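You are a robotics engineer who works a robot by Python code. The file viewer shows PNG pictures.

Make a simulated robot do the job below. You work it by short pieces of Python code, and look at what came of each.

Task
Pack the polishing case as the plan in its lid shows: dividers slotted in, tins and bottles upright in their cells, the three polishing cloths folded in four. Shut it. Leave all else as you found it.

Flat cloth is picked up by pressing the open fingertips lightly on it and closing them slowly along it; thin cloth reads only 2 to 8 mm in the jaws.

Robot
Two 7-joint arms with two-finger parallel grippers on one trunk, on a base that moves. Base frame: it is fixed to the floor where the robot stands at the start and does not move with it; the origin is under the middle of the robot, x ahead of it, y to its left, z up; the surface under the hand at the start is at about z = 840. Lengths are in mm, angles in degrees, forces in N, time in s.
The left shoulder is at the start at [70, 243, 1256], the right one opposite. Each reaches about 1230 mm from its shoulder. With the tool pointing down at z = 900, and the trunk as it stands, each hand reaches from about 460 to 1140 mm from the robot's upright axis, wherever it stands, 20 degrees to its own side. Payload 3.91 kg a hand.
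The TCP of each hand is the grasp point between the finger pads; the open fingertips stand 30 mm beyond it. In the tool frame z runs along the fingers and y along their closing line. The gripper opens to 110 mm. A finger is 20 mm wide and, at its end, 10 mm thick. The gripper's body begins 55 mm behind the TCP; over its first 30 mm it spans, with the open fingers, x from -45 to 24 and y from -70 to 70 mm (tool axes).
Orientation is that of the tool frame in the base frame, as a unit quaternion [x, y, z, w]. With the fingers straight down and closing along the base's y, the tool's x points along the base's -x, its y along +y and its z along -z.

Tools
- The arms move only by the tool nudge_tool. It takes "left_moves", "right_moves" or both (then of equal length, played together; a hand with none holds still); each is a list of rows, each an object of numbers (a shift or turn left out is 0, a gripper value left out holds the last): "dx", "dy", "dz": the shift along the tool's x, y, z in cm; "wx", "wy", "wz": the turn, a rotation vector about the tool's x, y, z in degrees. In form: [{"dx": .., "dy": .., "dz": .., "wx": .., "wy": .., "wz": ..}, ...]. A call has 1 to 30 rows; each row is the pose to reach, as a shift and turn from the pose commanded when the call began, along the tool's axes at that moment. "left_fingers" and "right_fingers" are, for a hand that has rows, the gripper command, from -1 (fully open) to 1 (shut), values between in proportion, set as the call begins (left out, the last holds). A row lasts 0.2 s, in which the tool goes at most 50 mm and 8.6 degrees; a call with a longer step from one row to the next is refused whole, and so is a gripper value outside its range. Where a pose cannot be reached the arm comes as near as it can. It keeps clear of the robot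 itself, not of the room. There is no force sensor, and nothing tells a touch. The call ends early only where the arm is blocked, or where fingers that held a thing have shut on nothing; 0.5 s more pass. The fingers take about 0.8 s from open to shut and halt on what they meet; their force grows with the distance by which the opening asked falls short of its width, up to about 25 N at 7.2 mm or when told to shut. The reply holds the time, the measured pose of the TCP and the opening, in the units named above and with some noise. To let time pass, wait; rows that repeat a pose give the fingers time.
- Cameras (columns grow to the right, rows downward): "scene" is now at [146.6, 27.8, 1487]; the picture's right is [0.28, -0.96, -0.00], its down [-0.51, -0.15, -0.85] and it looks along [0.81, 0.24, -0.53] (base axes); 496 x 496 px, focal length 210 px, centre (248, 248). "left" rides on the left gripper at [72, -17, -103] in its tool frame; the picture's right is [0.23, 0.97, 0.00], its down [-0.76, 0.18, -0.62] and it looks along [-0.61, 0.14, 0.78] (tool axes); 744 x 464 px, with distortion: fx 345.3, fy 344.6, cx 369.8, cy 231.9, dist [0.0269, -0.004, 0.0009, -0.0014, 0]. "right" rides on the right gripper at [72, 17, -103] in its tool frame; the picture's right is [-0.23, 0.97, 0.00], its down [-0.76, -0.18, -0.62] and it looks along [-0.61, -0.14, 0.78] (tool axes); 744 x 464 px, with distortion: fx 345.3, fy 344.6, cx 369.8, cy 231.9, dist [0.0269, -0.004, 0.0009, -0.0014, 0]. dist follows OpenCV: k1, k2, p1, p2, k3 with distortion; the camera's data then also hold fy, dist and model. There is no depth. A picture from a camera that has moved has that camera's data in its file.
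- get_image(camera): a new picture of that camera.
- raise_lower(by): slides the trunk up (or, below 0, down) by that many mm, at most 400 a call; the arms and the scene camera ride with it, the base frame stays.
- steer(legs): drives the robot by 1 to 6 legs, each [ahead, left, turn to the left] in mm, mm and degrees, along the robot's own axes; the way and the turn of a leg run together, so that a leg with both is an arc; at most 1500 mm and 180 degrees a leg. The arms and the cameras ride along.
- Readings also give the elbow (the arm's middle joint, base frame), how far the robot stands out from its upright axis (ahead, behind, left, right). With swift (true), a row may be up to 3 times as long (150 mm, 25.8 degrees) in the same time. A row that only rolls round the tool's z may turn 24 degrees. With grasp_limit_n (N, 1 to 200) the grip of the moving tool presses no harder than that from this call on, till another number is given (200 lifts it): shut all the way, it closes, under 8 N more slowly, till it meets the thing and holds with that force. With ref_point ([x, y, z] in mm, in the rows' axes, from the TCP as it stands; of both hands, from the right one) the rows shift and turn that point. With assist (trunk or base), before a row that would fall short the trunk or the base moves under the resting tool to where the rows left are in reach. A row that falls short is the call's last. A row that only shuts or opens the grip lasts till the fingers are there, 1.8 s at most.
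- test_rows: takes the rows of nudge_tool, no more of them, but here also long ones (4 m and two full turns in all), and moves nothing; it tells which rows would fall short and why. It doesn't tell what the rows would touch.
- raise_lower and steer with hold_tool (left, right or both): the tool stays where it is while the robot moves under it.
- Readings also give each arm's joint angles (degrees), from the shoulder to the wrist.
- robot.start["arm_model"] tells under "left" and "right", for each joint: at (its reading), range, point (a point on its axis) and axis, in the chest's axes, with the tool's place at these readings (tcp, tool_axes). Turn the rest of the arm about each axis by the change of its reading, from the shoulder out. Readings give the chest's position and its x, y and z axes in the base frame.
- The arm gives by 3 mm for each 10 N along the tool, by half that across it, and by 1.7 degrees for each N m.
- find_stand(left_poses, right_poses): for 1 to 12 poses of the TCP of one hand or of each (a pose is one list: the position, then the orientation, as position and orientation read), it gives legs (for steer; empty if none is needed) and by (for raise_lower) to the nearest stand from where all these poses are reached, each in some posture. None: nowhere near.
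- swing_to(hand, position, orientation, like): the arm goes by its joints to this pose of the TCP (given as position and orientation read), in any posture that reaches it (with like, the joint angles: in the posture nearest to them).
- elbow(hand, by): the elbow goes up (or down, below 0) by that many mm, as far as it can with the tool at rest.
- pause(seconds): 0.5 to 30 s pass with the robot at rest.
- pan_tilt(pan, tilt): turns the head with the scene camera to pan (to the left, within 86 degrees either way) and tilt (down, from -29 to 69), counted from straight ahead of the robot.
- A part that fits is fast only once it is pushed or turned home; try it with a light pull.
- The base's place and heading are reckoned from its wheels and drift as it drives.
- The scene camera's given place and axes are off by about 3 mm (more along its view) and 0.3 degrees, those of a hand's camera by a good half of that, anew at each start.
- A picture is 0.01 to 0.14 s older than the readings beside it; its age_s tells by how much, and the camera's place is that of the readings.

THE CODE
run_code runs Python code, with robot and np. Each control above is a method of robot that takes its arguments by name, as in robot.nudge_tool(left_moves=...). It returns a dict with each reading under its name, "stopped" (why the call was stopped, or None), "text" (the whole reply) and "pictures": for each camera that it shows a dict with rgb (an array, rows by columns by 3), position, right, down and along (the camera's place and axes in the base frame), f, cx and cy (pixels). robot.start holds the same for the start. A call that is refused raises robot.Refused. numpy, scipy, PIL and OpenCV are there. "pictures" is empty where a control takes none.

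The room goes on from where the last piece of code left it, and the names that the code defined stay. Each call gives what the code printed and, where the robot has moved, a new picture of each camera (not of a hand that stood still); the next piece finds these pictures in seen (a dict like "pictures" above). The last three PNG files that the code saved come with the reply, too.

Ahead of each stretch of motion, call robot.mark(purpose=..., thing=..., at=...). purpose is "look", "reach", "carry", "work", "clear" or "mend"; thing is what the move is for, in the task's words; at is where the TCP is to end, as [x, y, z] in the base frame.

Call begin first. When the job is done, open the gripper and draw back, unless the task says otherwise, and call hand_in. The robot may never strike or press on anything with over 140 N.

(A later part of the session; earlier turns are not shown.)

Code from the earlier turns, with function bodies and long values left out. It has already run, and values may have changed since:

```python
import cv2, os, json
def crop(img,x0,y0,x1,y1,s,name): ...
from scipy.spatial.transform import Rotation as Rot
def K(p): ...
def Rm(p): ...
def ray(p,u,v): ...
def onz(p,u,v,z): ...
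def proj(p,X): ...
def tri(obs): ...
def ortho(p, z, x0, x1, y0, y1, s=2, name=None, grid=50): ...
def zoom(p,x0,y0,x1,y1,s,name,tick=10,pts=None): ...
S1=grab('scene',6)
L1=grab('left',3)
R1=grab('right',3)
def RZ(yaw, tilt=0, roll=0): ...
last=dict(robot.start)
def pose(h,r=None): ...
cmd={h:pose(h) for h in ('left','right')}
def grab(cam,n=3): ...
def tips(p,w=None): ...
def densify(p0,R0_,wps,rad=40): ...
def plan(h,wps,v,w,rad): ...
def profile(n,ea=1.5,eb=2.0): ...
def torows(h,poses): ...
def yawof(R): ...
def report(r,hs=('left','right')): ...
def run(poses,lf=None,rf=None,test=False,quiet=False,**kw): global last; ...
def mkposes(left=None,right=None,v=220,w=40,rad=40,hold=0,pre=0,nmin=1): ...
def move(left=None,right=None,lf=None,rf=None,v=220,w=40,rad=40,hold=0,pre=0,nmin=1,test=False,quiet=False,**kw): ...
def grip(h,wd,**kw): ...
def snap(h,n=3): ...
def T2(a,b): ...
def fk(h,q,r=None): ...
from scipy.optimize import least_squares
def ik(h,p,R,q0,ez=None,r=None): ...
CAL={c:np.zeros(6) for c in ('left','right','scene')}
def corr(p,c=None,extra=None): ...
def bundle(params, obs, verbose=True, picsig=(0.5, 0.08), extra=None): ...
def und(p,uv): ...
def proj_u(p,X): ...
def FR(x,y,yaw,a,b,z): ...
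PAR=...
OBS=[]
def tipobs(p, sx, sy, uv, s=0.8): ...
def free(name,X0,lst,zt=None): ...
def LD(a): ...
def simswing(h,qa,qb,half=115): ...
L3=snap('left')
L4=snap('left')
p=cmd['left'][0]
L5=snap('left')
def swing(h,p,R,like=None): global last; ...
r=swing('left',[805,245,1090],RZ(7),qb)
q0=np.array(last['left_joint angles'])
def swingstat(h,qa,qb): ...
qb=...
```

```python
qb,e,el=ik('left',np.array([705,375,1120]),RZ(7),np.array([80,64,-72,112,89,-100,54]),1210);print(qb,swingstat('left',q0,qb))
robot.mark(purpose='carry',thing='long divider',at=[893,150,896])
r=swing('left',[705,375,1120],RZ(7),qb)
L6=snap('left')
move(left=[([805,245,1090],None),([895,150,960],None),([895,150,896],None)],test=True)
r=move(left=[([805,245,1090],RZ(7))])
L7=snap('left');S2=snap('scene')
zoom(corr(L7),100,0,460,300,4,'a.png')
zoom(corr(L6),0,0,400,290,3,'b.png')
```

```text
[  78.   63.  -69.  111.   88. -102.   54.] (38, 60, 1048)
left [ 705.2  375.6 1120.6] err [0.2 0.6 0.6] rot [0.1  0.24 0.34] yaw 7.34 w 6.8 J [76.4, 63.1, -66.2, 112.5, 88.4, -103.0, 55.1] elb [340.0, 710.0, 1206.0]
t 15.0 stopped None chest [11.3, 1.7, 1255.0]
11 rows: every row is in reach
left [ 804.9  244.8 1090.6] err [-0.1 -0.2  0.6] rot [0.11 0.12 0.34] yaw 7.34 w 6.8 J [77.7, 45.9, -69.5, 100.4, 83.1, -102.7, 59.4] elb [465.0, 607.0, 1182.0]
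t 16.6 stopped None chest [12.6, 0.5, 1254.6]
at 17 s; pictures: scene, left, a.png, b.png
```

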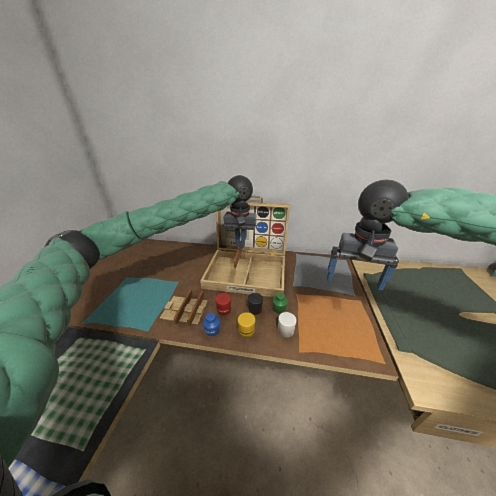

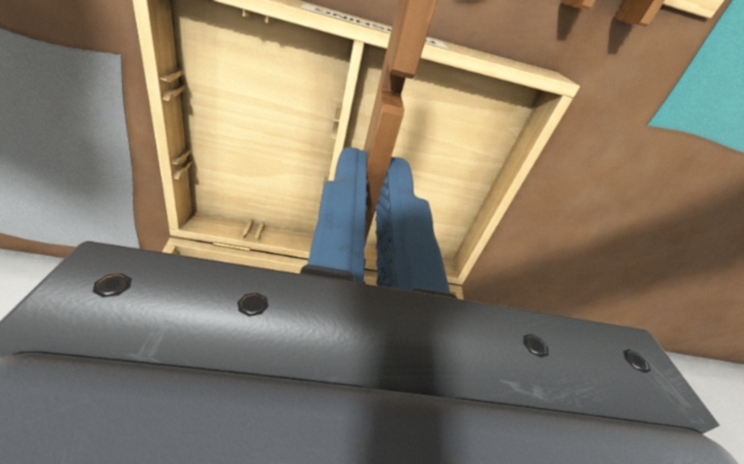

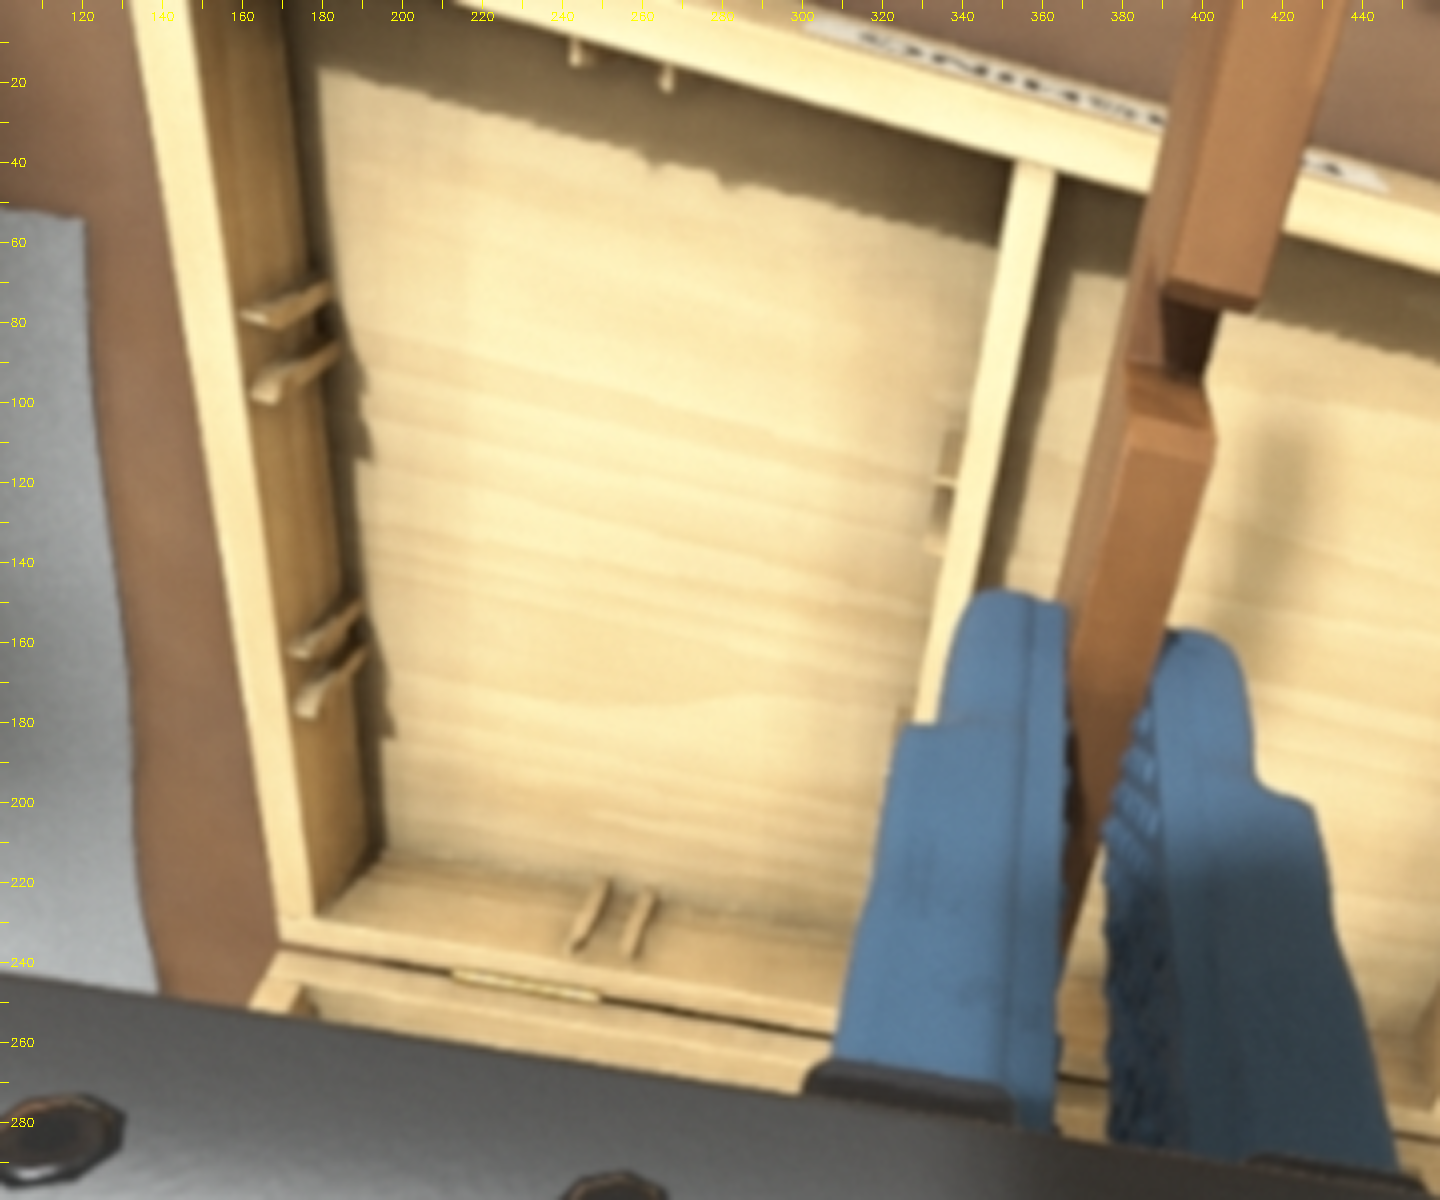

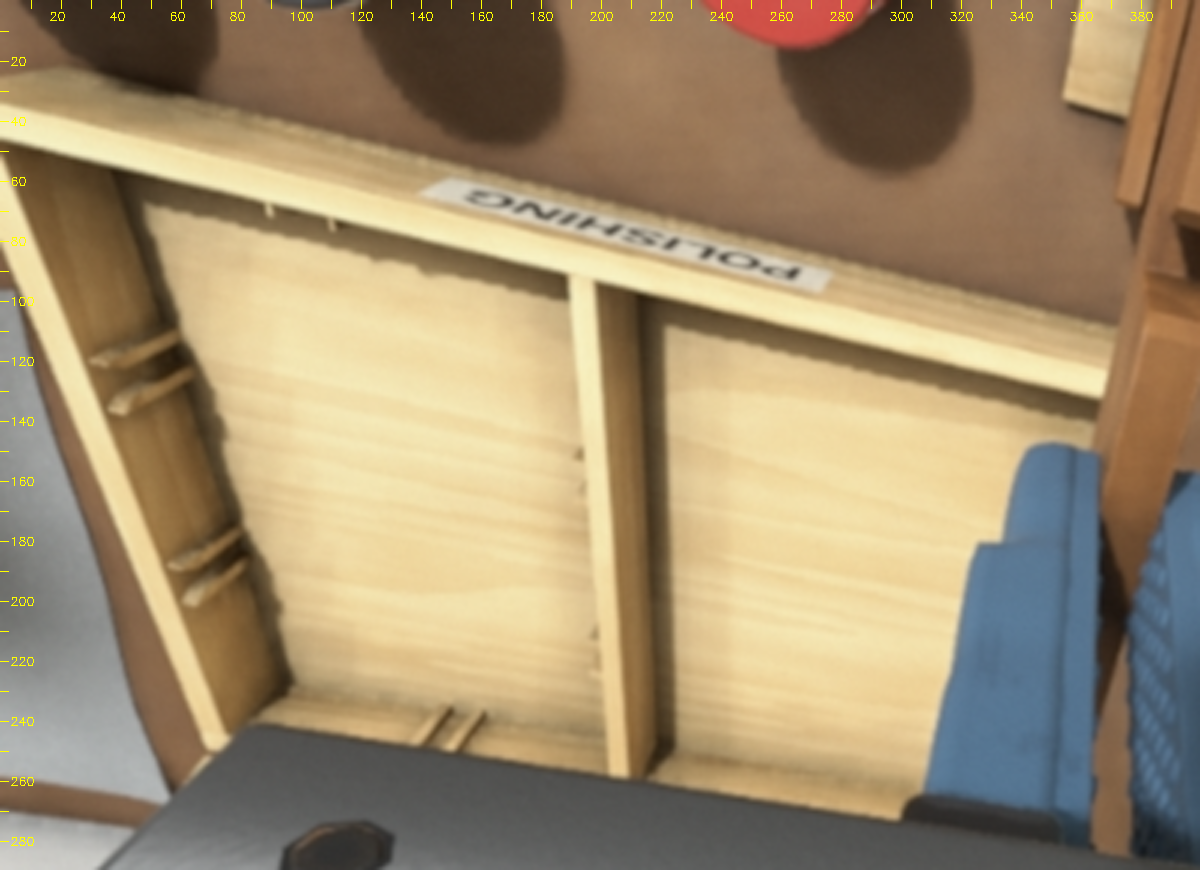

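```python
from scipy.ndimage import map_coordinates, gaussian_filter
def mkmask(p,polys=()):
    m=np.ones(p['rgb'].shape[:2],np.uint8)
    if p['cam']=='left': body=[(0,310),(78,235),(228,252),(310,262),(520,298),(655,322),(744,440),(744,464),(0,464)]
    elif p['cam']=='right': body=[(744-u,v) for u,v in [(0,310),(78,235),(228,252),(310,262),(520,298),(655,322),(744,440),(744,464),(0,464)]]
    else: body=None
    for pl in ([body] if body else [])+list(polys): cv2.fillPoly(m,[np.array(pl,np.int32)],0)
    return cv2.erode(m,np.ones((7,7),np.uint8),borderValue=0)
def edgepts(p,A,B,pol,mask,n=8,search=3,ch=None,thr=6):
    # pol: 3D offset pointing to the brighter side
    q=corr(p);g=p['rgb'].astype(np.float32);g=g.mean(2) if ch is None else g@np.array(ch,np.float32)
    out=[]
    for s in (np.arange(n)+0.5)/n:
        X=A+(B-A)*s;uv=proj(q,[X,X+(B-A)*1e-3,X+pol*0.1]);
        u,v=uv[0]
        if not(0<=u<mask.shape[1] and 0<=v<mask.shape[0]) or not mask[int(v),int(u)]: continue
        d=uv[1]-uv[0];d/=np.linalg.norm(d);nn=np.array([-d[1],d[0]])
        if nn@(uv[2]-uv[0])<0: nn=-nn
        t=np.arange(-search-1,search+1.01,0.25);k=np.arange(-3,3.1,1)
        pp=uv[0][None,None]+t[:,None,None]*nn+k[None,:,None]*d
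        pr=map_coordinates(g,[pp[...,1],pp[...,0]],order=1,mode='nearest').mean(1)
        gr=np.gradient(gaussian_filter(pr,2))*4
        i=np.argmax(gr[4:-4])+4
        if gr[i]<thr or i<=4 or i>=len(t)-5: continue
        den=gr[i-1]-2*gr[i]+gr[i+1];off=0.5*(gr[i-1]-gr[i+1])/den if den<0 else 0
        out.append(tuple(uv[0]+nn*(t[i]+off*0.25)))
    return out
for k in PAR: PAR[k]=(PAR[k][0],PAR[k][1])
PAR.update(cx=(918,20),cy=(165,20),cyaw=(7,3),cz=(882,8),hl=(117,5),hw=(77,5),t=(10,2),tm=(7,2),wl=(178,10),fz=(846,5))
def CF(P,a,b,z): return FR(P['cx'],P['cy'],P['cyaw'],a,b,z)
def CP(a,b,z=lambda P:P['cz']): return lambda P:CF(P,a(P),b(P),z(P))
bL=lambda P:P['hw']+P['tm']+P['wl']
man=[(L7,CP(lambda P:P['hl'],lambda P:-P['hw']),(178,229)),(L7,CP(lambda P:-P['hl'],lambda P:P['hw']),(353,39.5)),(L7,CP(lambda P:-P['hl'],lambda P:P['hw']+P['tm']),(363.5,42.3)),
(L6,CP(lambda P:-P['hl'],lambda P:P['hw']),(189,91)),(L6,CP(lambda P:-P['hl'],lambda P:P['hw']+P['tm']),(197.5,93.3)),(L6,CP(lambda P:-P['hl'],lambda P:-P['hw']),(2,46)),
(R1,CP(lambda P:-P['hl'],lambda P:P['hw']),(712.5,135.5)),(L1,CP(lambda P:-P['hl'],bL),(319.8,239)),(L7,CP(lambda P:-P['hl'],bL),(562,94.5)),
(S1,CP(lambda P:-P['hl']-P['t'],lambda P:bL(P)+P['t']),(200.7,279.8)),(S1,CP(lambda P:-P['hl']-P['t'],lambda P:-P['hw']-P['t']),(283.7,290.3)),
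(L7,CP(lambda P:P['hl'],lambda P:-P['hw'],lambda P:P['fz']),(192,212.5)),(L6,CP(lambda P:P['hl'],lambda P:-P['hw'],lambda P:P['fz']),(94.5,227.5))]
MAN=[(p,f,uv,1.0) for p,f,uv in man]
# closer views of the rack
for p,a,uv in ((L3,lambda P:-P['ln']-P['lnw']/2,(404.5,76.3)),(L3,lambda P:-P['ln']+P['lnw']/2,(394.7,105))): OBS.append((p,LD(a),uv,2))
for nm,p,uv in (('r2',L3,(467,37)),('r4',L3,(435.7,141.3)),('r1',L3,(390.7,250.7)),('r3',L5,(229.5,91))):
    OBS.append((p,lambda P,nm=nm:[P['_'+nm+c] for c in 'xyz'],uv,0.7))
OBS.append((L5,lambda P:FR(P['ax'],P['ay'],P['ayaw'],P['sl']/2,0,P['lz']),(302.5,140),0.5))
OBS.append((L7,lambda P:[P['_tcx'],P['_tcy'],P['zt']+1],(648,125.5),0.8))
Pm,cal=bundle(PAR,OBS+MAN);CAL.update(cal)
closedL=[(298,280),(320,178),(338,143),(362,143),(392,0),(440,0),(412,110),(400,152),(418,160),(432,198),(460,300)]
MASK={id(L5):mkmask(L5,[closedL]),id(L6):mkmask(L6,[closedL]),id(L7):mkmask(L7,[closedL]),
 id(L1):mkmask(L1,[[(60,230),(205,112),(240,118),(240,170),(175,265)]]),id(R1):mkmask(R1,[[(495,125),(530,120),(580,152),(670,240),(555,270),(495,170)]])}
def rimedges():
    E=[];hl=lambda P:P['hl']
    def along(b,pol): E.append((lambda P:[CF(P,-P['hl']+6,b(P),P['cz']),CF(P,P['hl']-6,b(P),P['cz'])],np.array([0,pol,0.])))
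    def across(a,pol):
        E.append((lambda P:[CF(P,a(P),-P['hw']+6,P['cz']),CF(P,a(P),P['hw']-6,P['cz'])],np.array([pol,0,0.])))
        E.append((lambda P:[CF(P,a(P),P['hw']+14,P['cz']),CF(P,a(P),bL(P)-6,P['cz'])],np.array([pol,0,0.])))
    along(lambda P:-P['hw']-P['t'],1);along(lambda P:-P['hw'],-1);along(lambda P:P['hw'],1);along(lambda P:P['hw']+P['tm'],-1);along(bL,1);along(lambda P:bL(P)+P['t'],-1)
    across(lambda P:-P['hl']-P['t'],1);across(lambda P:-P['hl'],-1);across(hl,1)
    return E
def caseobs(pics,n=6):
    O=[]
    for p in pics:
        for f,pol in rimedges():
            A,B=f(Pm)
            for uv in edgepts(p,A,B,pol,MASK[id(p)],n=n): O.append((p,f,uv,0.6))
    return O
EO=caseobs([L1,R1,L5,L6,L7]);print(len(EO))
Pm,cal=bundle(PAR,OBS+MAN+EO);CAL.update(cal)
ortho(corr(L7),Pm['cz'],770,1060,50,280,4,'a.png',grid=20);
```

```text
{'gap': (1.12, 0.28), 'ftz': (30.01, 0.64), 'fhw': (9.61, 0.15), 'zt': (840.58, 1.44), 'lx': (623.83, 0.79), 'ly': (473.56, 0.48), 'lyaw': (6.98, 0.17), 'll': (230.6, 1.21), 'lz': (878.81, 1.7), 'ln': (39.8, 0.29), 'lnw': (8.9, 0.3), 'ax': (629.75, 0.89), 'ay': (423.87, 0.55), 'ayaw': (6.79, 0.31), 'bx': (636.21, 0.97), 'by': (374.33, 0.58), 'byaw': (6.66, 0.29), 'sl': (149.68, 0.76), 'cx': (914.8, 1.47), 'cy': (163.82, 0.96), 'cyaw': (6.81, 0.23), 'cz': (883.51, 1.54), 'hl': (116.12, 0.91), 'hw': (75.52, 0.62), 't': (9.81, 1.52), 'tm': (8.05, 0.76), 'wl': (175.92, 1.23), 'fz': (849.09, 2.2)}
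{'left': [-0.42, 0.8, 1.55, -0.18, -0.08, -0.11], 'right': [0.84, -0.7, -0.92, 0.09, 0.17, -0.06], 'scene': [-0.58, -1.15, 0.49, -0.19, 0.23, 0.15]}
rms 0.52 big [(13, (386, 40.5), [-2.6, -1.3])]
150
{'gap': (1.08, 0.27), 'ftz': (30.01, 0.64), 'fhw': (9.6, 0.15), 'zt': (840.8, 1.41), 'lx': (623.82, 0.77), 'ly': (473.4, 0.45), 'lyaw': (6.9, 0.17), 'll': (230.49, 1.17), 'lz': (878.71, 1.65), 'ln': (39.79, 0.28), 'lnw': (8.9, 0.3), 'ax': (629.64, 0.84), 'ay': (423.71, 0.51), 'ayaw': (6.73, 0.3), 'bx': (636.06, 0.94), 'by': (374.16, 0.54), 'byaw': (6.6, 0.28), 'sl': (149.62, 0.7), 'cx': (914.38, 1.09), 'cy': (163.65, 0.79), 'cyaw': (6.87, 0.11), 'cz': (883.47, 1.15), 'hl': (116.06, 0.44), 'hw': (76.58, 0.27), 't': (10.1, 0.12), 'tm': (7.79, 0.24), 'wl': (175.07, 0.51), 'fz': (847.45, 1.72)}
{'left': [-0.36, 0.91, 1.73, -0.13, -0.11, -0.07], 'right': [0.39, -1.06, -1.68, 0.12, 0.26, -0.09], 'scene': [-0.71, -0.88, 0.91, -0.2, 0.24, 0.19]}
rms 0.41 big [(13, (386, 40.5), [-2.7, -1.3]), (72, (2, 46), [-4.2, -0.6])]
at 17 s; pictures: a.png
```

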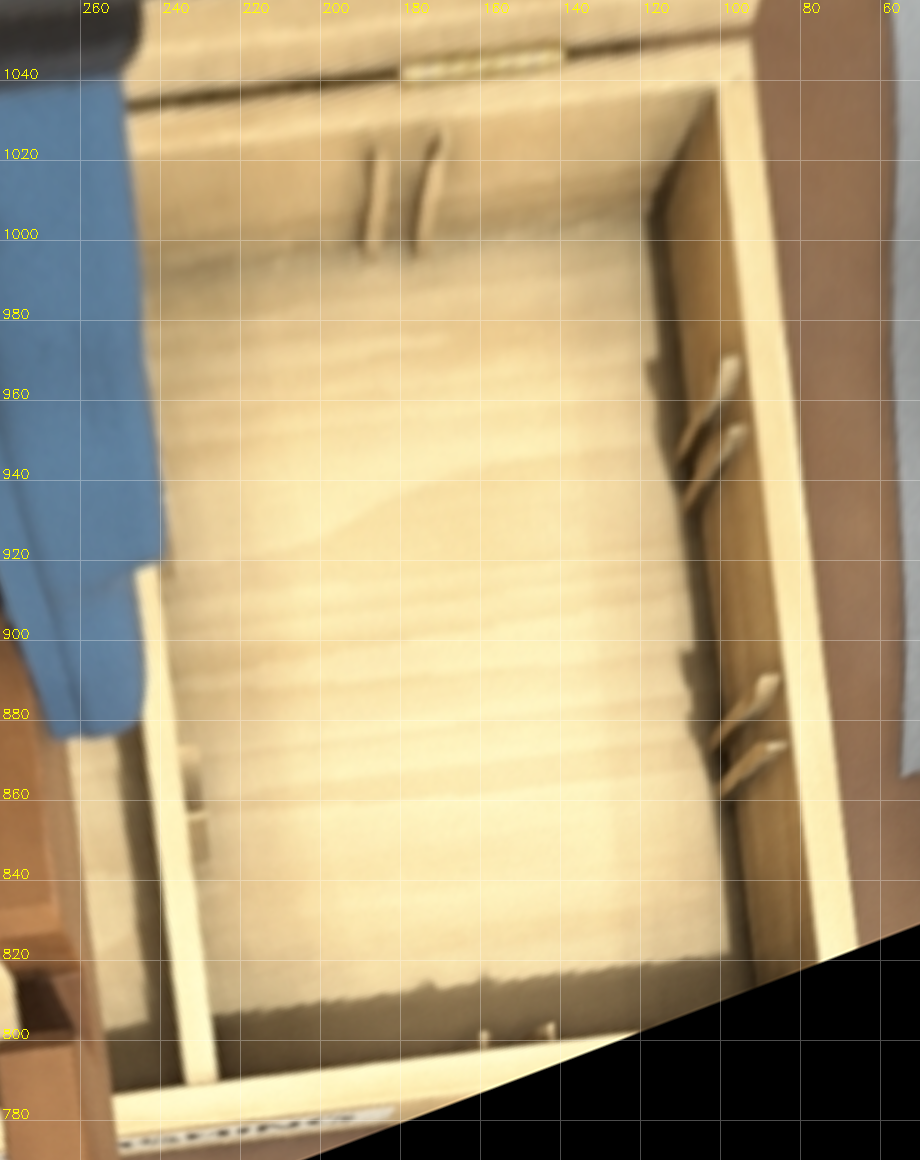

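```python
cmd['left']=pose('left')
r=move(left=[([900,175,1000],RZ(6.87)),([914,163.7,965],None),([914,163.7,942],None)],v=200,hold=0)
L8=snap('left',4);R2=snap('right',4);S3=snap('scene')
zoom(corr(L8),60,0,660,300,2.4,'a.png')
zoom(corr(R2),520,120,744,320,5,'b.png')
```

```text
left [914.3 162.7 941.4] err [ 0.3 -1.  -0.6] rot [ 0.1   0.24 -0.1 ] yaw 6.77 w 6.8 J [72.7, 31.8, -74.7, 80.1, 74.2, -93.0, 52.7] elb [530.0, 497.0, 1123.0]
t 19.1 stopped None chest [13.4, -0.5, 1255.2]
at 19 s; pictures: scene, left, a.png, b.png
```

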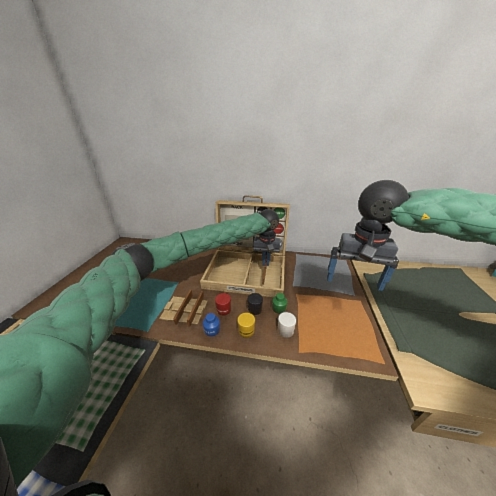

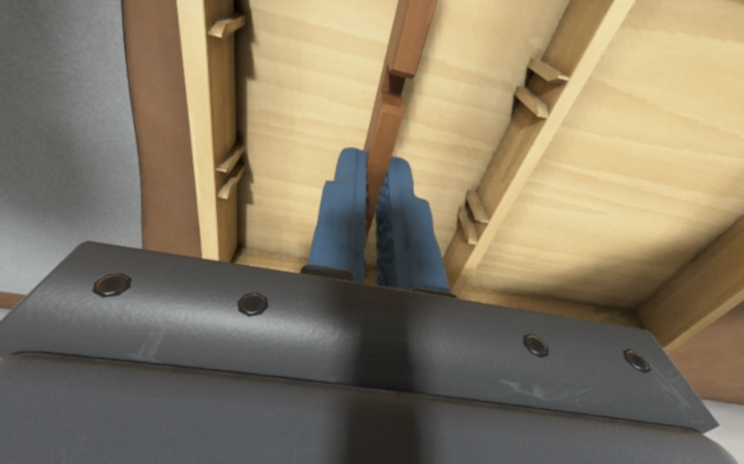

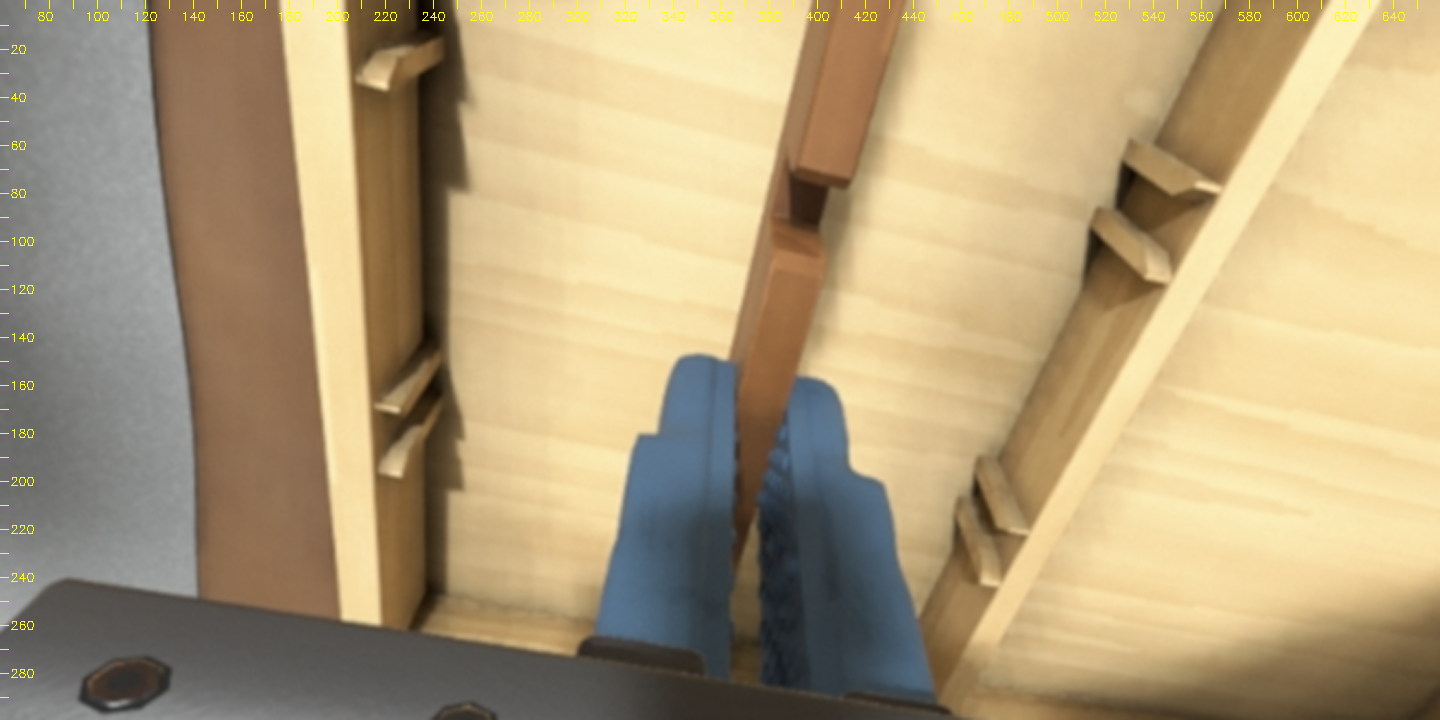

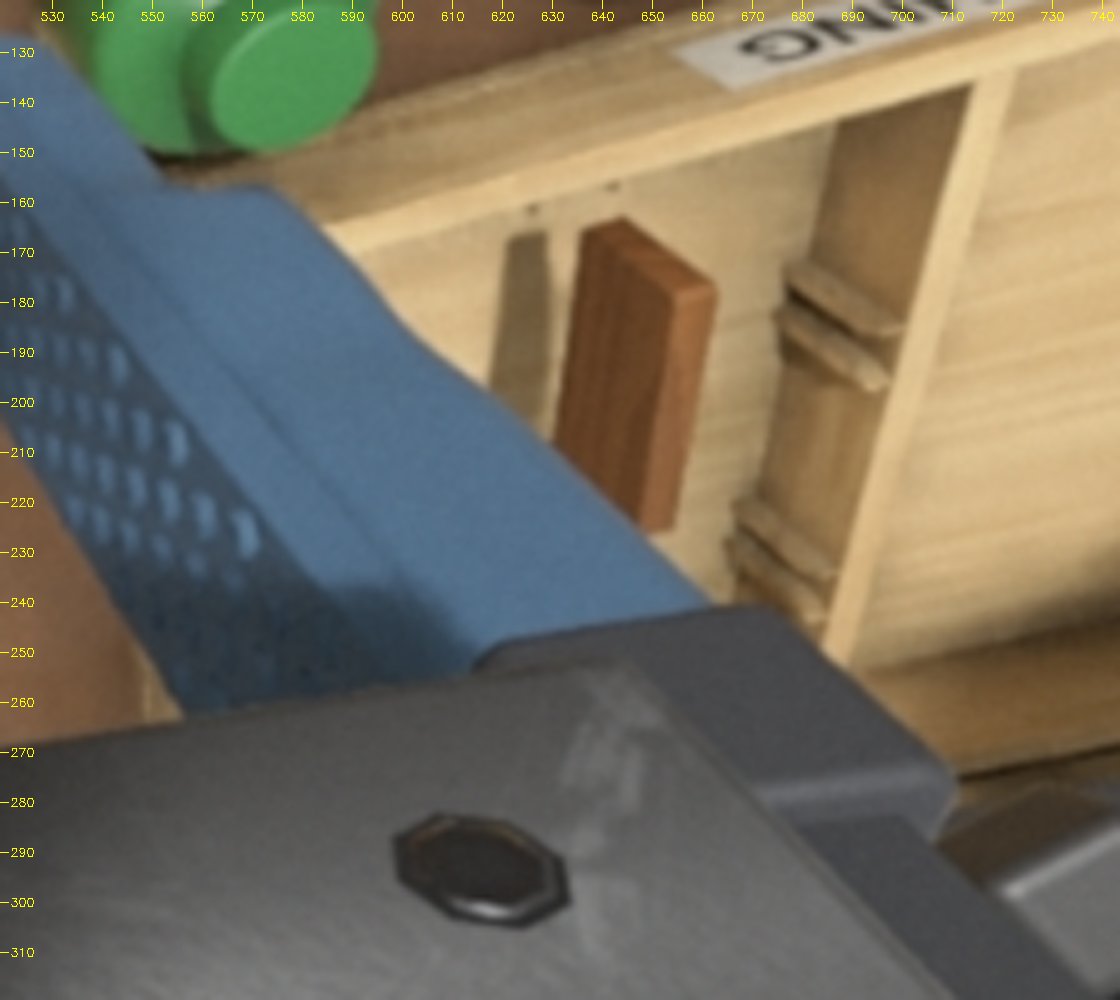

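```python
zoom(L8,360,40,440,130,11,'a.png',tick=5)
zoom(L8,445,45,585,255,5.5,'b.png',tick=10)
zoom(L8,195,0,265,210,5.5,'c.png',tick=10)
```

```text
at 19 s; pictures: a.png, b.png, c.png
```

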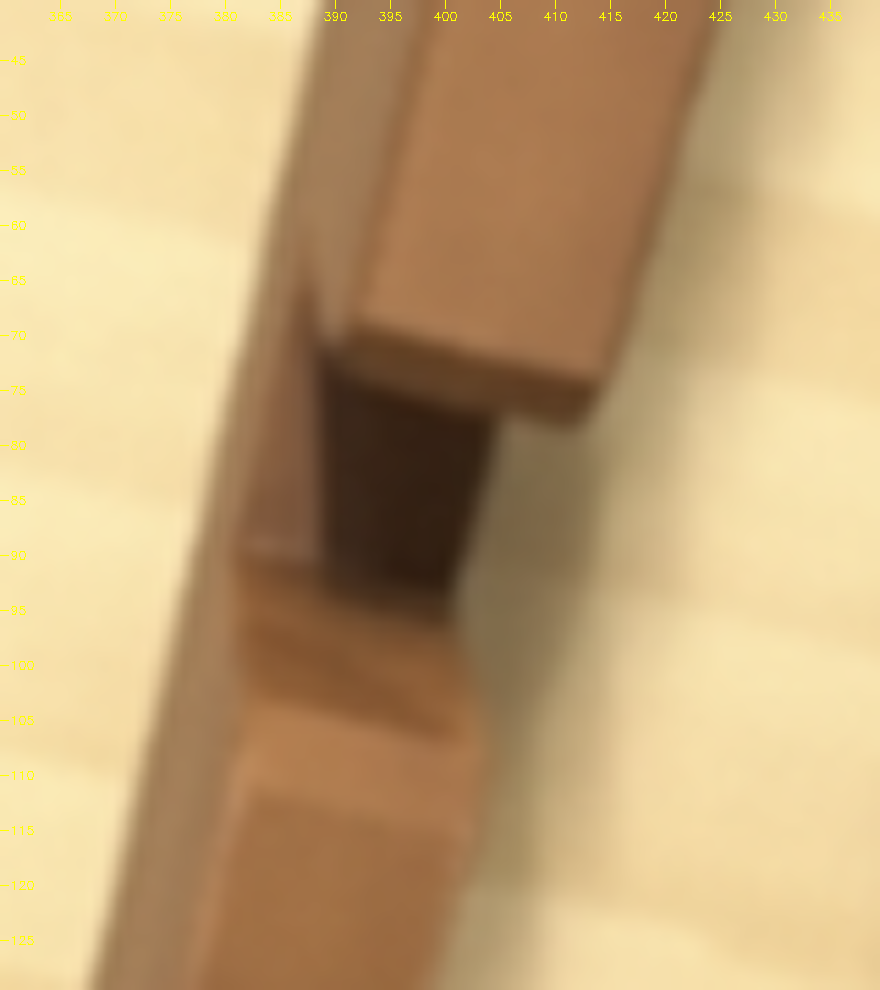

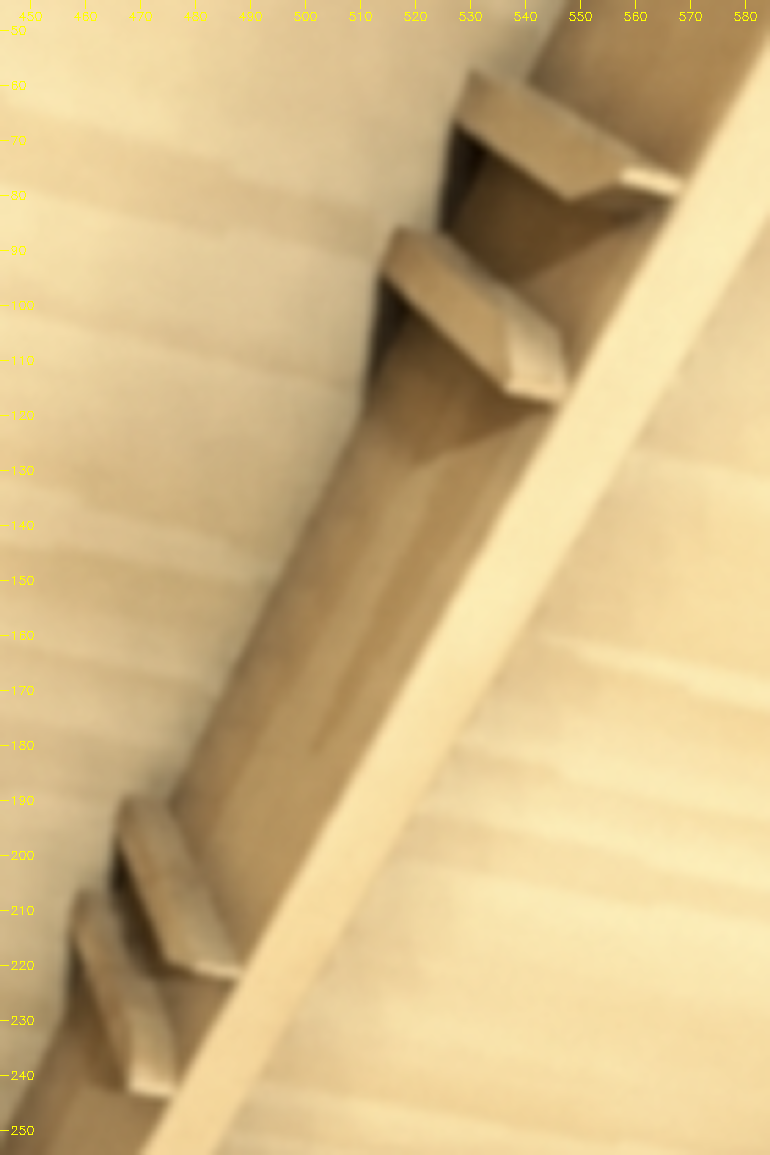

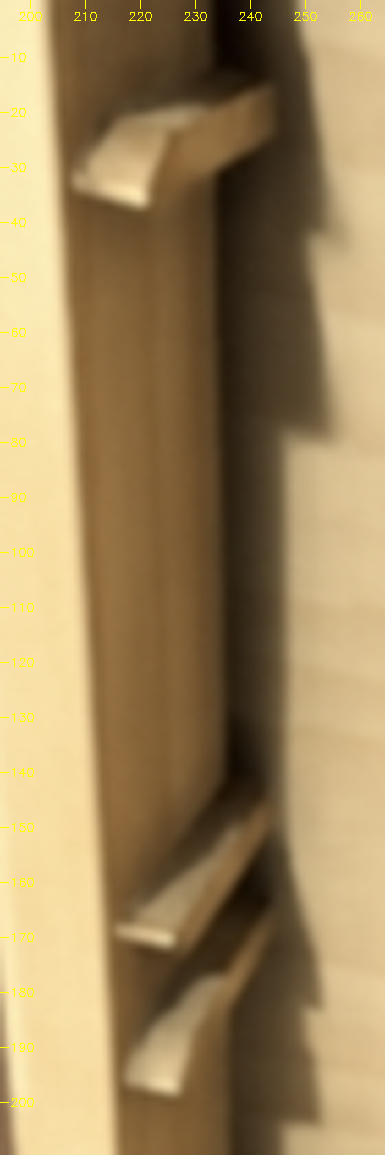

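```python
PAR.update(rd=(9,2),rz=(879,4),rn=(40,1),rb=(2.5,0.7),w0=(4.8,1),w1=(6.5,1),ch=(2,1.5),dh=(33,3),
  da=(0,5),db=(0,5),dz=(925,5),dyaw=(0,1),dp=(0,0.4),dt=(4,0.2))
def RIB(side,row,s): return CP(lambda P:row*P['rn']+s*P['rd'],lambda P:side*(P['hw']-P['rb']),lambda P:P['rz'])
RO=[(L8,RIB(1,-1,-1),(562.5,77.5)),(L8,RIB(1,-1,1),(541.5,115.7)),(L8,RIB(1,1,-1),(484,220.7)),(L8,RIB(1,1,1),(472,242.3)),
 (L8,RIB(-1,-1,1),(214.5,34.7)),(L8,RIB(-1,1,-1),(221,169.8)),(L8,RIB(-1,1,1),(222.3,196.8)),
 (L7,RIB(-1,-1,-1),(163.5,79)),(L7,RIB(-1,-1,1),(165.5,98.8)),(L7,RIB(-1,1,-1),(174.5,162.7)),(L7,RIB(-1,1,1),(176.3,177.3)),(L7,RIB(1,-1,-1),(335.5,120.2)),(L7,RIB(1,-1,1),(333,137)),
 (L6,RIB(-1,-1,-1),(33,119.5)),(L6,RIB(-1,-1,1),(38.5,136.3)),(L6,RIB(-1,1,-1),(58.5,188.3)),(L6,RIB(-1,1,1),(63,200.3))]
RO=[o+(0.6,) for o in RO]
def DV(a,b,z): return lambda P:CF(P,P['da']+a(P),P['db']+b*P['dt']+a(P)*np.radians(P['dyaw']),P['dz']+z(P)+a(P)*np.radians(P['dp']))
z0=lambda P:0
DO=[(L8,DV(lambda P:-P['ln']-P['w1'],0,z0),(403,71.3),0.5),(L8,DV(lambda P:-P['ln']-P['w0'],0,lambda P:-P['ch']),(401.5,75.8),0.5),
 (L8,DV(lambda P:-P['ln']+P['w0'],0,lambda P:-P['ch']),(392.5,105),0.5),(L8,DV(lambda P:-P['ln']+P['w1'],0,z0),(392,113.7),0.5),
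 (R2,DV(lambda P:-P['ll']/2,-1,z0),(654.3,177.7),0.5),(R2,DV(lambda P:-P['ll']/2,1,z0),(663,175.5),0.5),
 (R2,DV(lambda P:-P['ll']/2,-1,lambda P:-P['dh']),(635.7,165.7),0.5),(R2,DV(lambda P:-P['ll']/2,1,lambda P:-P['dh']),(644.3,163),0.5),
 (R2,DV(lambda P:-P['ln']-P['w1'],0,z0),(650.8,225.8),0.7)]
# same notch features while still in the rack (closed fingers)
def LDz(a,z): return lambda P:FR(P['lx'],P['ly'],P['lyaw'],a(P),0,P['lz']+z(P))
DO+=[(L3,LDz(lambda P:-P['ln']-P['w1'],z0),(405.5,72.8),0.8),(L3,LDz(lambda P:-P['ln']+P['w0'],lambda P:-P['ch']),(394.7,105.3),0.8)]
MASK[id(L8)]=mkmask(L8,[closedL]);MASK[id(R2)]=MASK[id(R1)].copy();MASK[id(R2)][155:240,625:668]=0
EO+=caseobs([L8,R2],8)
A,B=np.array([CF(Pm,-80,4,925),CF(Pm,-15,4,925)])
for a0,a1 in ((-62,-50),(-30,-15)):
    for uv in edgepts(L8,CF(Pm,a0,3,925),CF(Pm,a1,3,925),np.array([0,1,0.]),mkmask(L8),n=3,search=6):
        DO.append((L8,lambda P:[DV(lambda P:-60,1,z0)(P),DV(lambda P:0,1,z0)(P)],uv,0.6))
OBS=[o for o in OBS if o[2] not in ((386,40.5),(404.5,76.3),(394.7,105))];MAN=[o for o in MAN if o[2]!=(2,46)]
def ext(P):
    c=DV(lambda P:0,0,z0)(P);t=L8['tcp'];e=L8['R'].inv().apply(c-t)
    e0=L4['R'].inv().apply(np.array([P['lx'],P['ly'],P['lz']])-L4['tcp'])
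    return [e[1]/0.6,(e[0]-e0[0])/0.8,(e[2]-e0[2])/0.8,(P['cyaw']+P['dyaw']-yawof(L8['R']))/0.3,(P['rn']-P['ln'])/0.05]
Pm,cal=bundle(PAR,OBS+MAN+EO+RO+DO,extra=ext);CAL.update(cal);print(np.round(ext(Pm),1))
```

```text
{'gap': (1.06, 0.27), 'ftz': (30.06, 0.64), 'fhw': (9.6, 0.15), 'zt': (840.67, 1.24), 'lx': (624.37, 0.6), 'ly': (473.48, 0.4), 'lyaw': (6.9, 0.15), 'll': (230.92, 0.81), 'lz': (878.0, 1.18), 'ln': (39.97, 0.14), 'lnw': (8.99, 0.41), 'ax': (629.88, 0.68), 'ay': (423.67, 0.49), 'ayaw': (6.67, 0.29), 'bx': (636.42, 0.72), 'by': (374.02, 0.5), 'byaw': (6.52, 0.28), 'sl': (149.85, 0.6), 'cx': (913.9, 0.65), 'cy': (163.27, 0.39), 'cyaw': (6.79, 0.08), 'cz': (883.28, 0.94), 'hl': (115.84, 0.26), 'hw': (76.4, 0.17), 't': (10.11, 0.1), 'tm': (7.53, 0.15), 'wl': (175.6, 0.34), 'fz': (847.61, 1.56), 'rd': (8.51, 0.11), 'rz': (881.52, 1.0), 'rn': (39.99, 0.13), 'rb': (2.85, 0.2), 'w0': (4.92, 0.12), 'w1': (6.9, 0.12), 'ch': (2.56, 0.48), 'dh': (30.61, 0.71), 'da': (2.07, 0.31), 'db': (-0.43, 0.24), 'dz': (924.03, 1.16), 'dyaw': (-0.15, 0.19), 'dp': (0.03, 0.34), 'dt': (4.05, 0.1)}
{'left': [-0.15, 1.01, 1.82, -0.08, -0.2, -0.02], 'right': [0.04, -0.98, -1.62, 0.22, 0.25, -0.06], 'scene': [-0.63, -0.66, 0.82, -0.21, 0.26, 0.21]}
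rms 0.46 big [(270, (562.5, 77.5), [-2.4, -0.1])]
[ 0.2 -0.9 -0.5 -0.4  0.3]
at 19 s; pictures: none, as the robot has not moved
```

```python
U=np.array([np.cos(np.radians(6.8)),np.sin(np.radians(6.8)),0]);V=np.array([-U[1],U[0],0]);Z=np.array([0,0,1.])
p,R=cmd['left']
Rt=Rot.from_rotvec([-0.1,-0.1,0.12],degrees=True)*R
r=move(left=[(p-2.0*U+0.45*V-7*Z,Rt)],v=40,nmin=2)
L9=snap('left',4);R3=snap('right',4)
zoom(L9,445,45,605,265,5,'a.png',tick=10)
zoom(R3,600,130,720,250,8,'b.png',tick=5)
zoom(L9,195,0,265,220,5,'c.png',tick=10)
```

```text
left [911.3 163.9 934.7] err [-0.7 -0.  -0.3] rot [-0.11 -0.26 -0.22] yaw 6.77 w 6.8 J [72.1, 32.2, -74.6, 80.8, 73.7, -92.1, 52.9] elb [527.0, 500.0, 1119.0]
t 20.1 stopped None chest [13.3, -0.3, 1255.2]
at 20 s; pictures: scene, left, a.png, b.png, c.png
```

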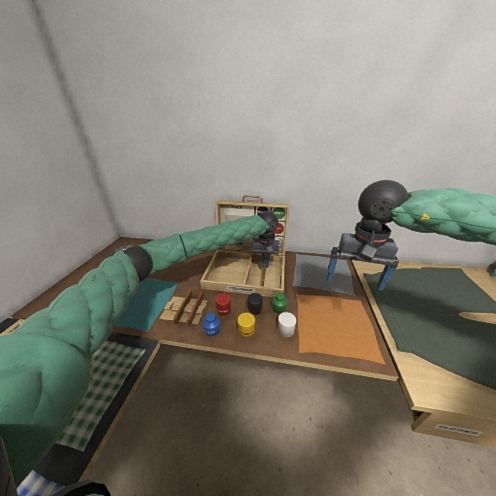

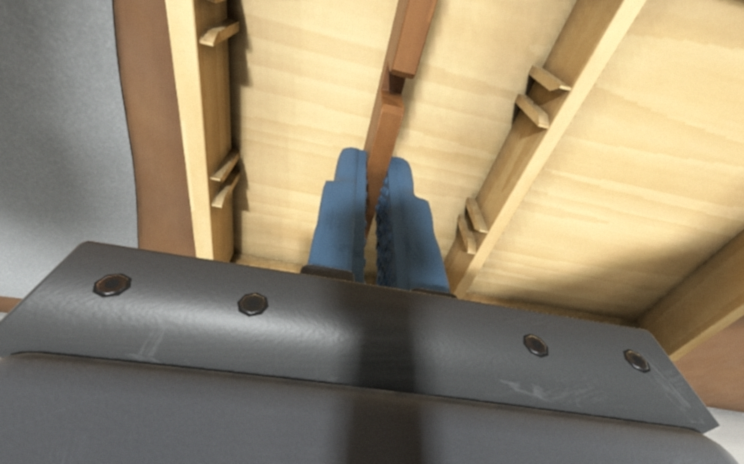

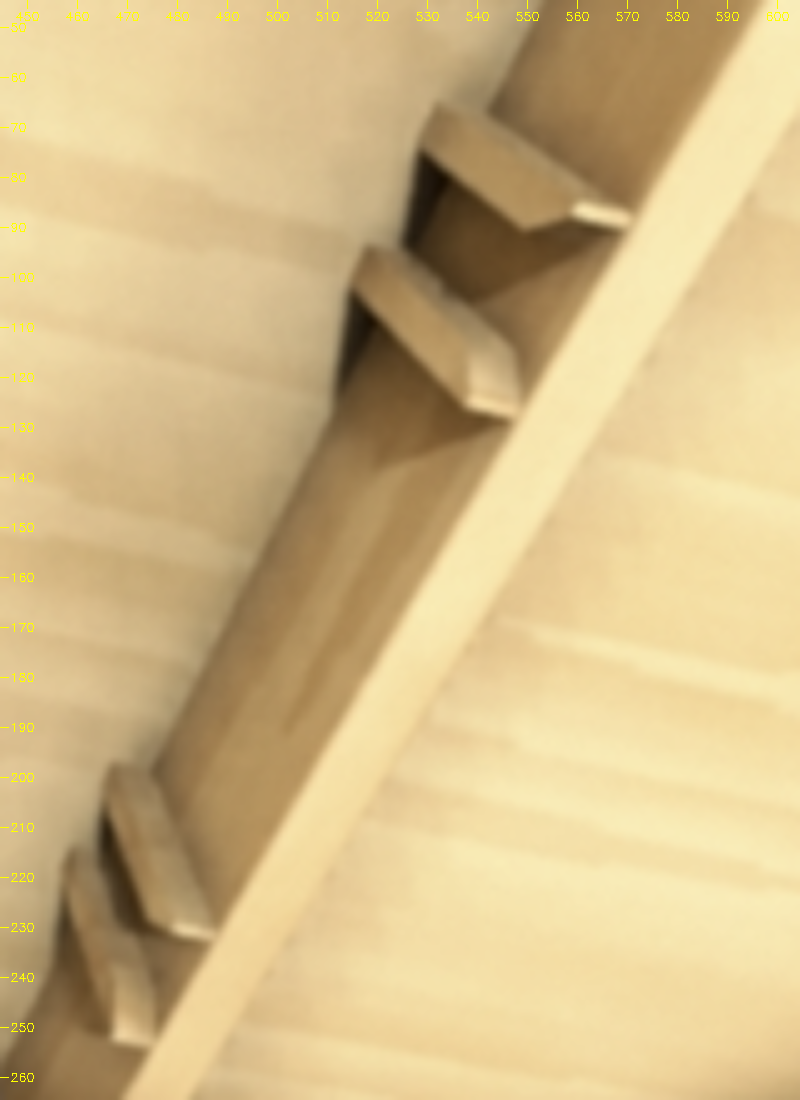

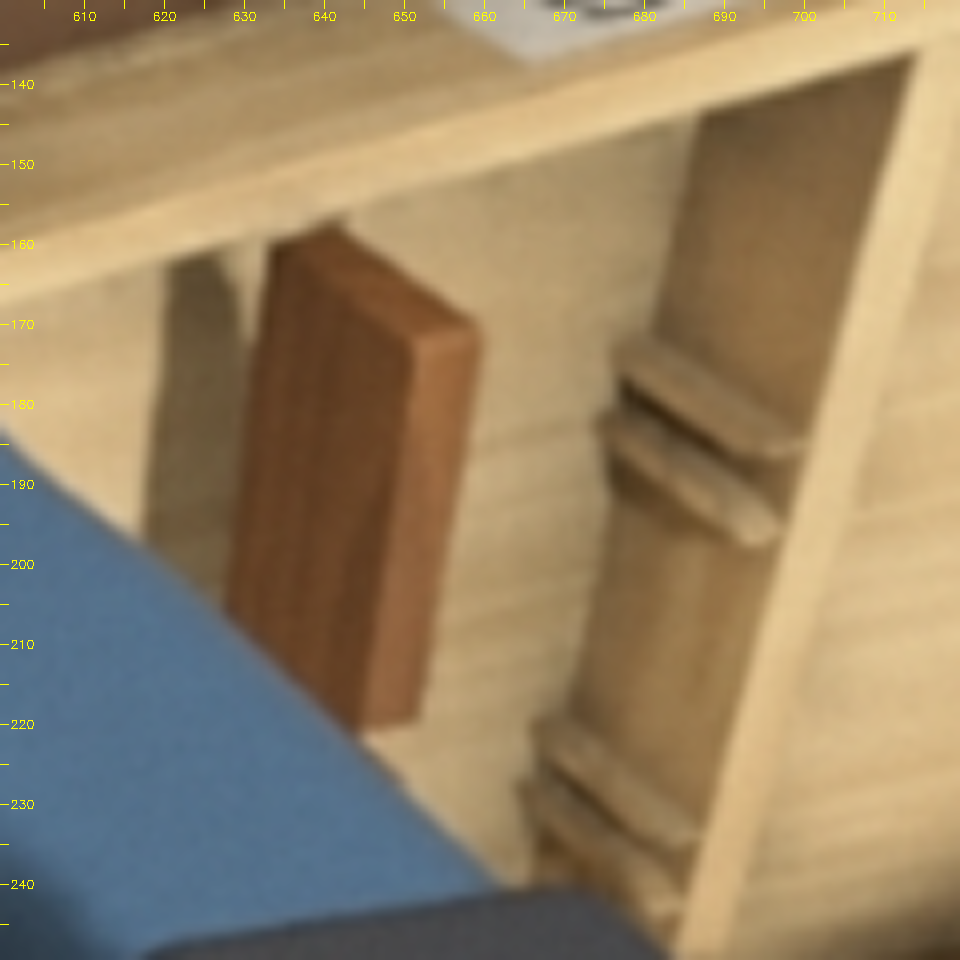

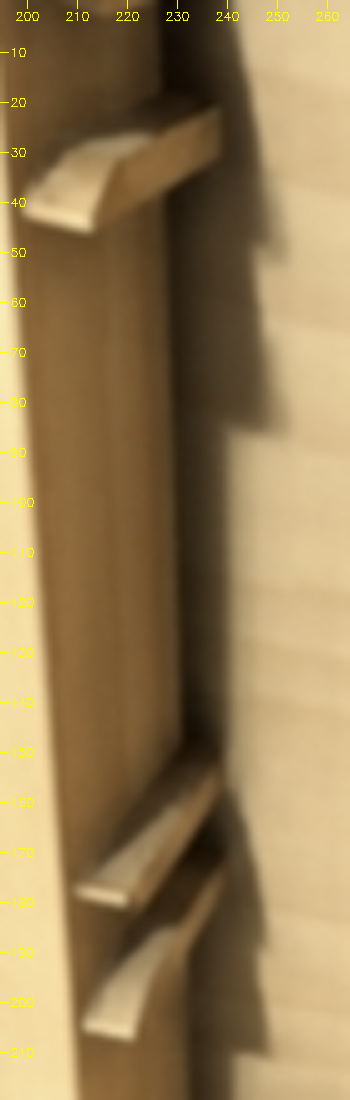

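```python
def locate(p,obs,prior=(1.5,0.12)):
    def f(x):
        q=corr(p,None,x);res=[]
        for o in obs:
            X=np.array(o[1](Pm),float)
            if X.ndim==2:
                a,b=proj_u(q,X);d=(b-a)/np.linalg.norm(b-a);res.append((und(q,o[2])-a)@np.array([-d[1],d[0]])/o[3])
            else: res+=list((proj(q,X)[0]-o[2])/o[3])
        return np.concatenate([res,x[:3]/prior[0],x[3:]/prior[1]])
    s=least_squares(f,np.zeros(6),loss='soft_l1',f_scale=2);print('loc',s.x.round(2),'rms',np.sqrt(np.mean(s.fun**2)).round(2))
    return corr(p,None,s.x)
def tocase(X):
    d=np.array(X)-[Pm['cx'],Pm['cy'],0];c,s=np.cos(np.radians(Pm['cyaw'])),np.sin(np.radians(Pm['cyaw']))
    return np.stack([d[...,0]*c+d[...,1]*s,-d[...,0]*s+d[...,1]*c,d[...,2]],-1)
MASK[id(L9)]=MASK[id(L8)]
o9=[(L9,RIB(1,-1,-1),(564.7,87.3)),(L9,RIB(1,-1,1),(542.8,126)),(L9,RIB(1,1,-1),(483.3,230.7)),(L9,RIB(1,1,1),(470.8,252.3)),(L9,RIB(-1,-1,1),(206.3,43)),(L9,RIB(-1,1,-1),(215,178.5)),(L9,RIB(-1,1,1),(216.5,205.3))]
q9=locate(L9,[o+(0.6,) for o in o9]+caseobs([L9],8))
q8=locate(L8,[o for o in RO+EO if o[0] is L8])
ends=np.array([DV(lambda P:s*P['ll']/2,0,lambda P:-P['dh'])(Pm) for s in (-1,1)])
ec=(ends-q8['position'])@Rm(q8).T
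print(tocase(ends).round(1));print(tocase(ec@Rm(q9)+q9['position']).round(1))
print(R2['position'],R3['position'])
print(tocase(onz(corr(R2),658.6,176.6,Pm['dz'])),tocase(onz(corr(R3),655.3,171.2,Pm['dz']-6.8)))
```

```text
loc [ 0.18  0.4  -0.05  0.18 -0.15 -0.05] rms 0.91
loc [ 0.5   0.2  -0.16  0.11 -0.17 -0.04] rms 0.92
[[-1.134e+02 -1.000e-01  8.933e+02]
 [ 1.175e+02 -7.000e-01  8.935e+02]]
[[-1.157e+02  1.000e+00  8.858e+02]
 [ 1.152e+02  5.000e-01  8.878e+02]]
[ 557.2 -106.  1247.8] [ 557.2 -105.9 1247.9]
[-1.13901572e+02 -2.60480865e-01  9.24028685e+02] [-1.16429332e+02  4.17243344e-01  9.17228685e+02]
at 20 s; pictures: none, as the robot has not moved
```

```python
p,R=cmd['left']
Rt=Rot.from_rotvec([0.05,0.2,0.05],degrees=True)*R
robot.mark(purpose='work',thing='long divider into its slots',at=[912,163.5,896])
r=move(left=[(p+0.1*U-0.5*V-13*Z,Rt)],v=25)
La=snap('left',2);R4=snap('right',2)
zoom(La,360,40,440,130,8,'a.png',tick=5)
zoom(R4,600,130,720,250,8,'b.png',tick=5)
```

```text
left [912.3 163.  921.2] err [ 0.2 -0.4 -0.8] rot [-0.16 -0.46 -0.27] yaw 6.77 w 6.8 J [71.4, 31.9, -74.8, 80.2, 73.1, -91.4, 52.6] elb [526.0, 498.0, 1113.0]
t 21.4 stopped None chest [13.3, -0.4, 1255.2]
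at 21 s; pictures: scene, left, a.png, b.png
```

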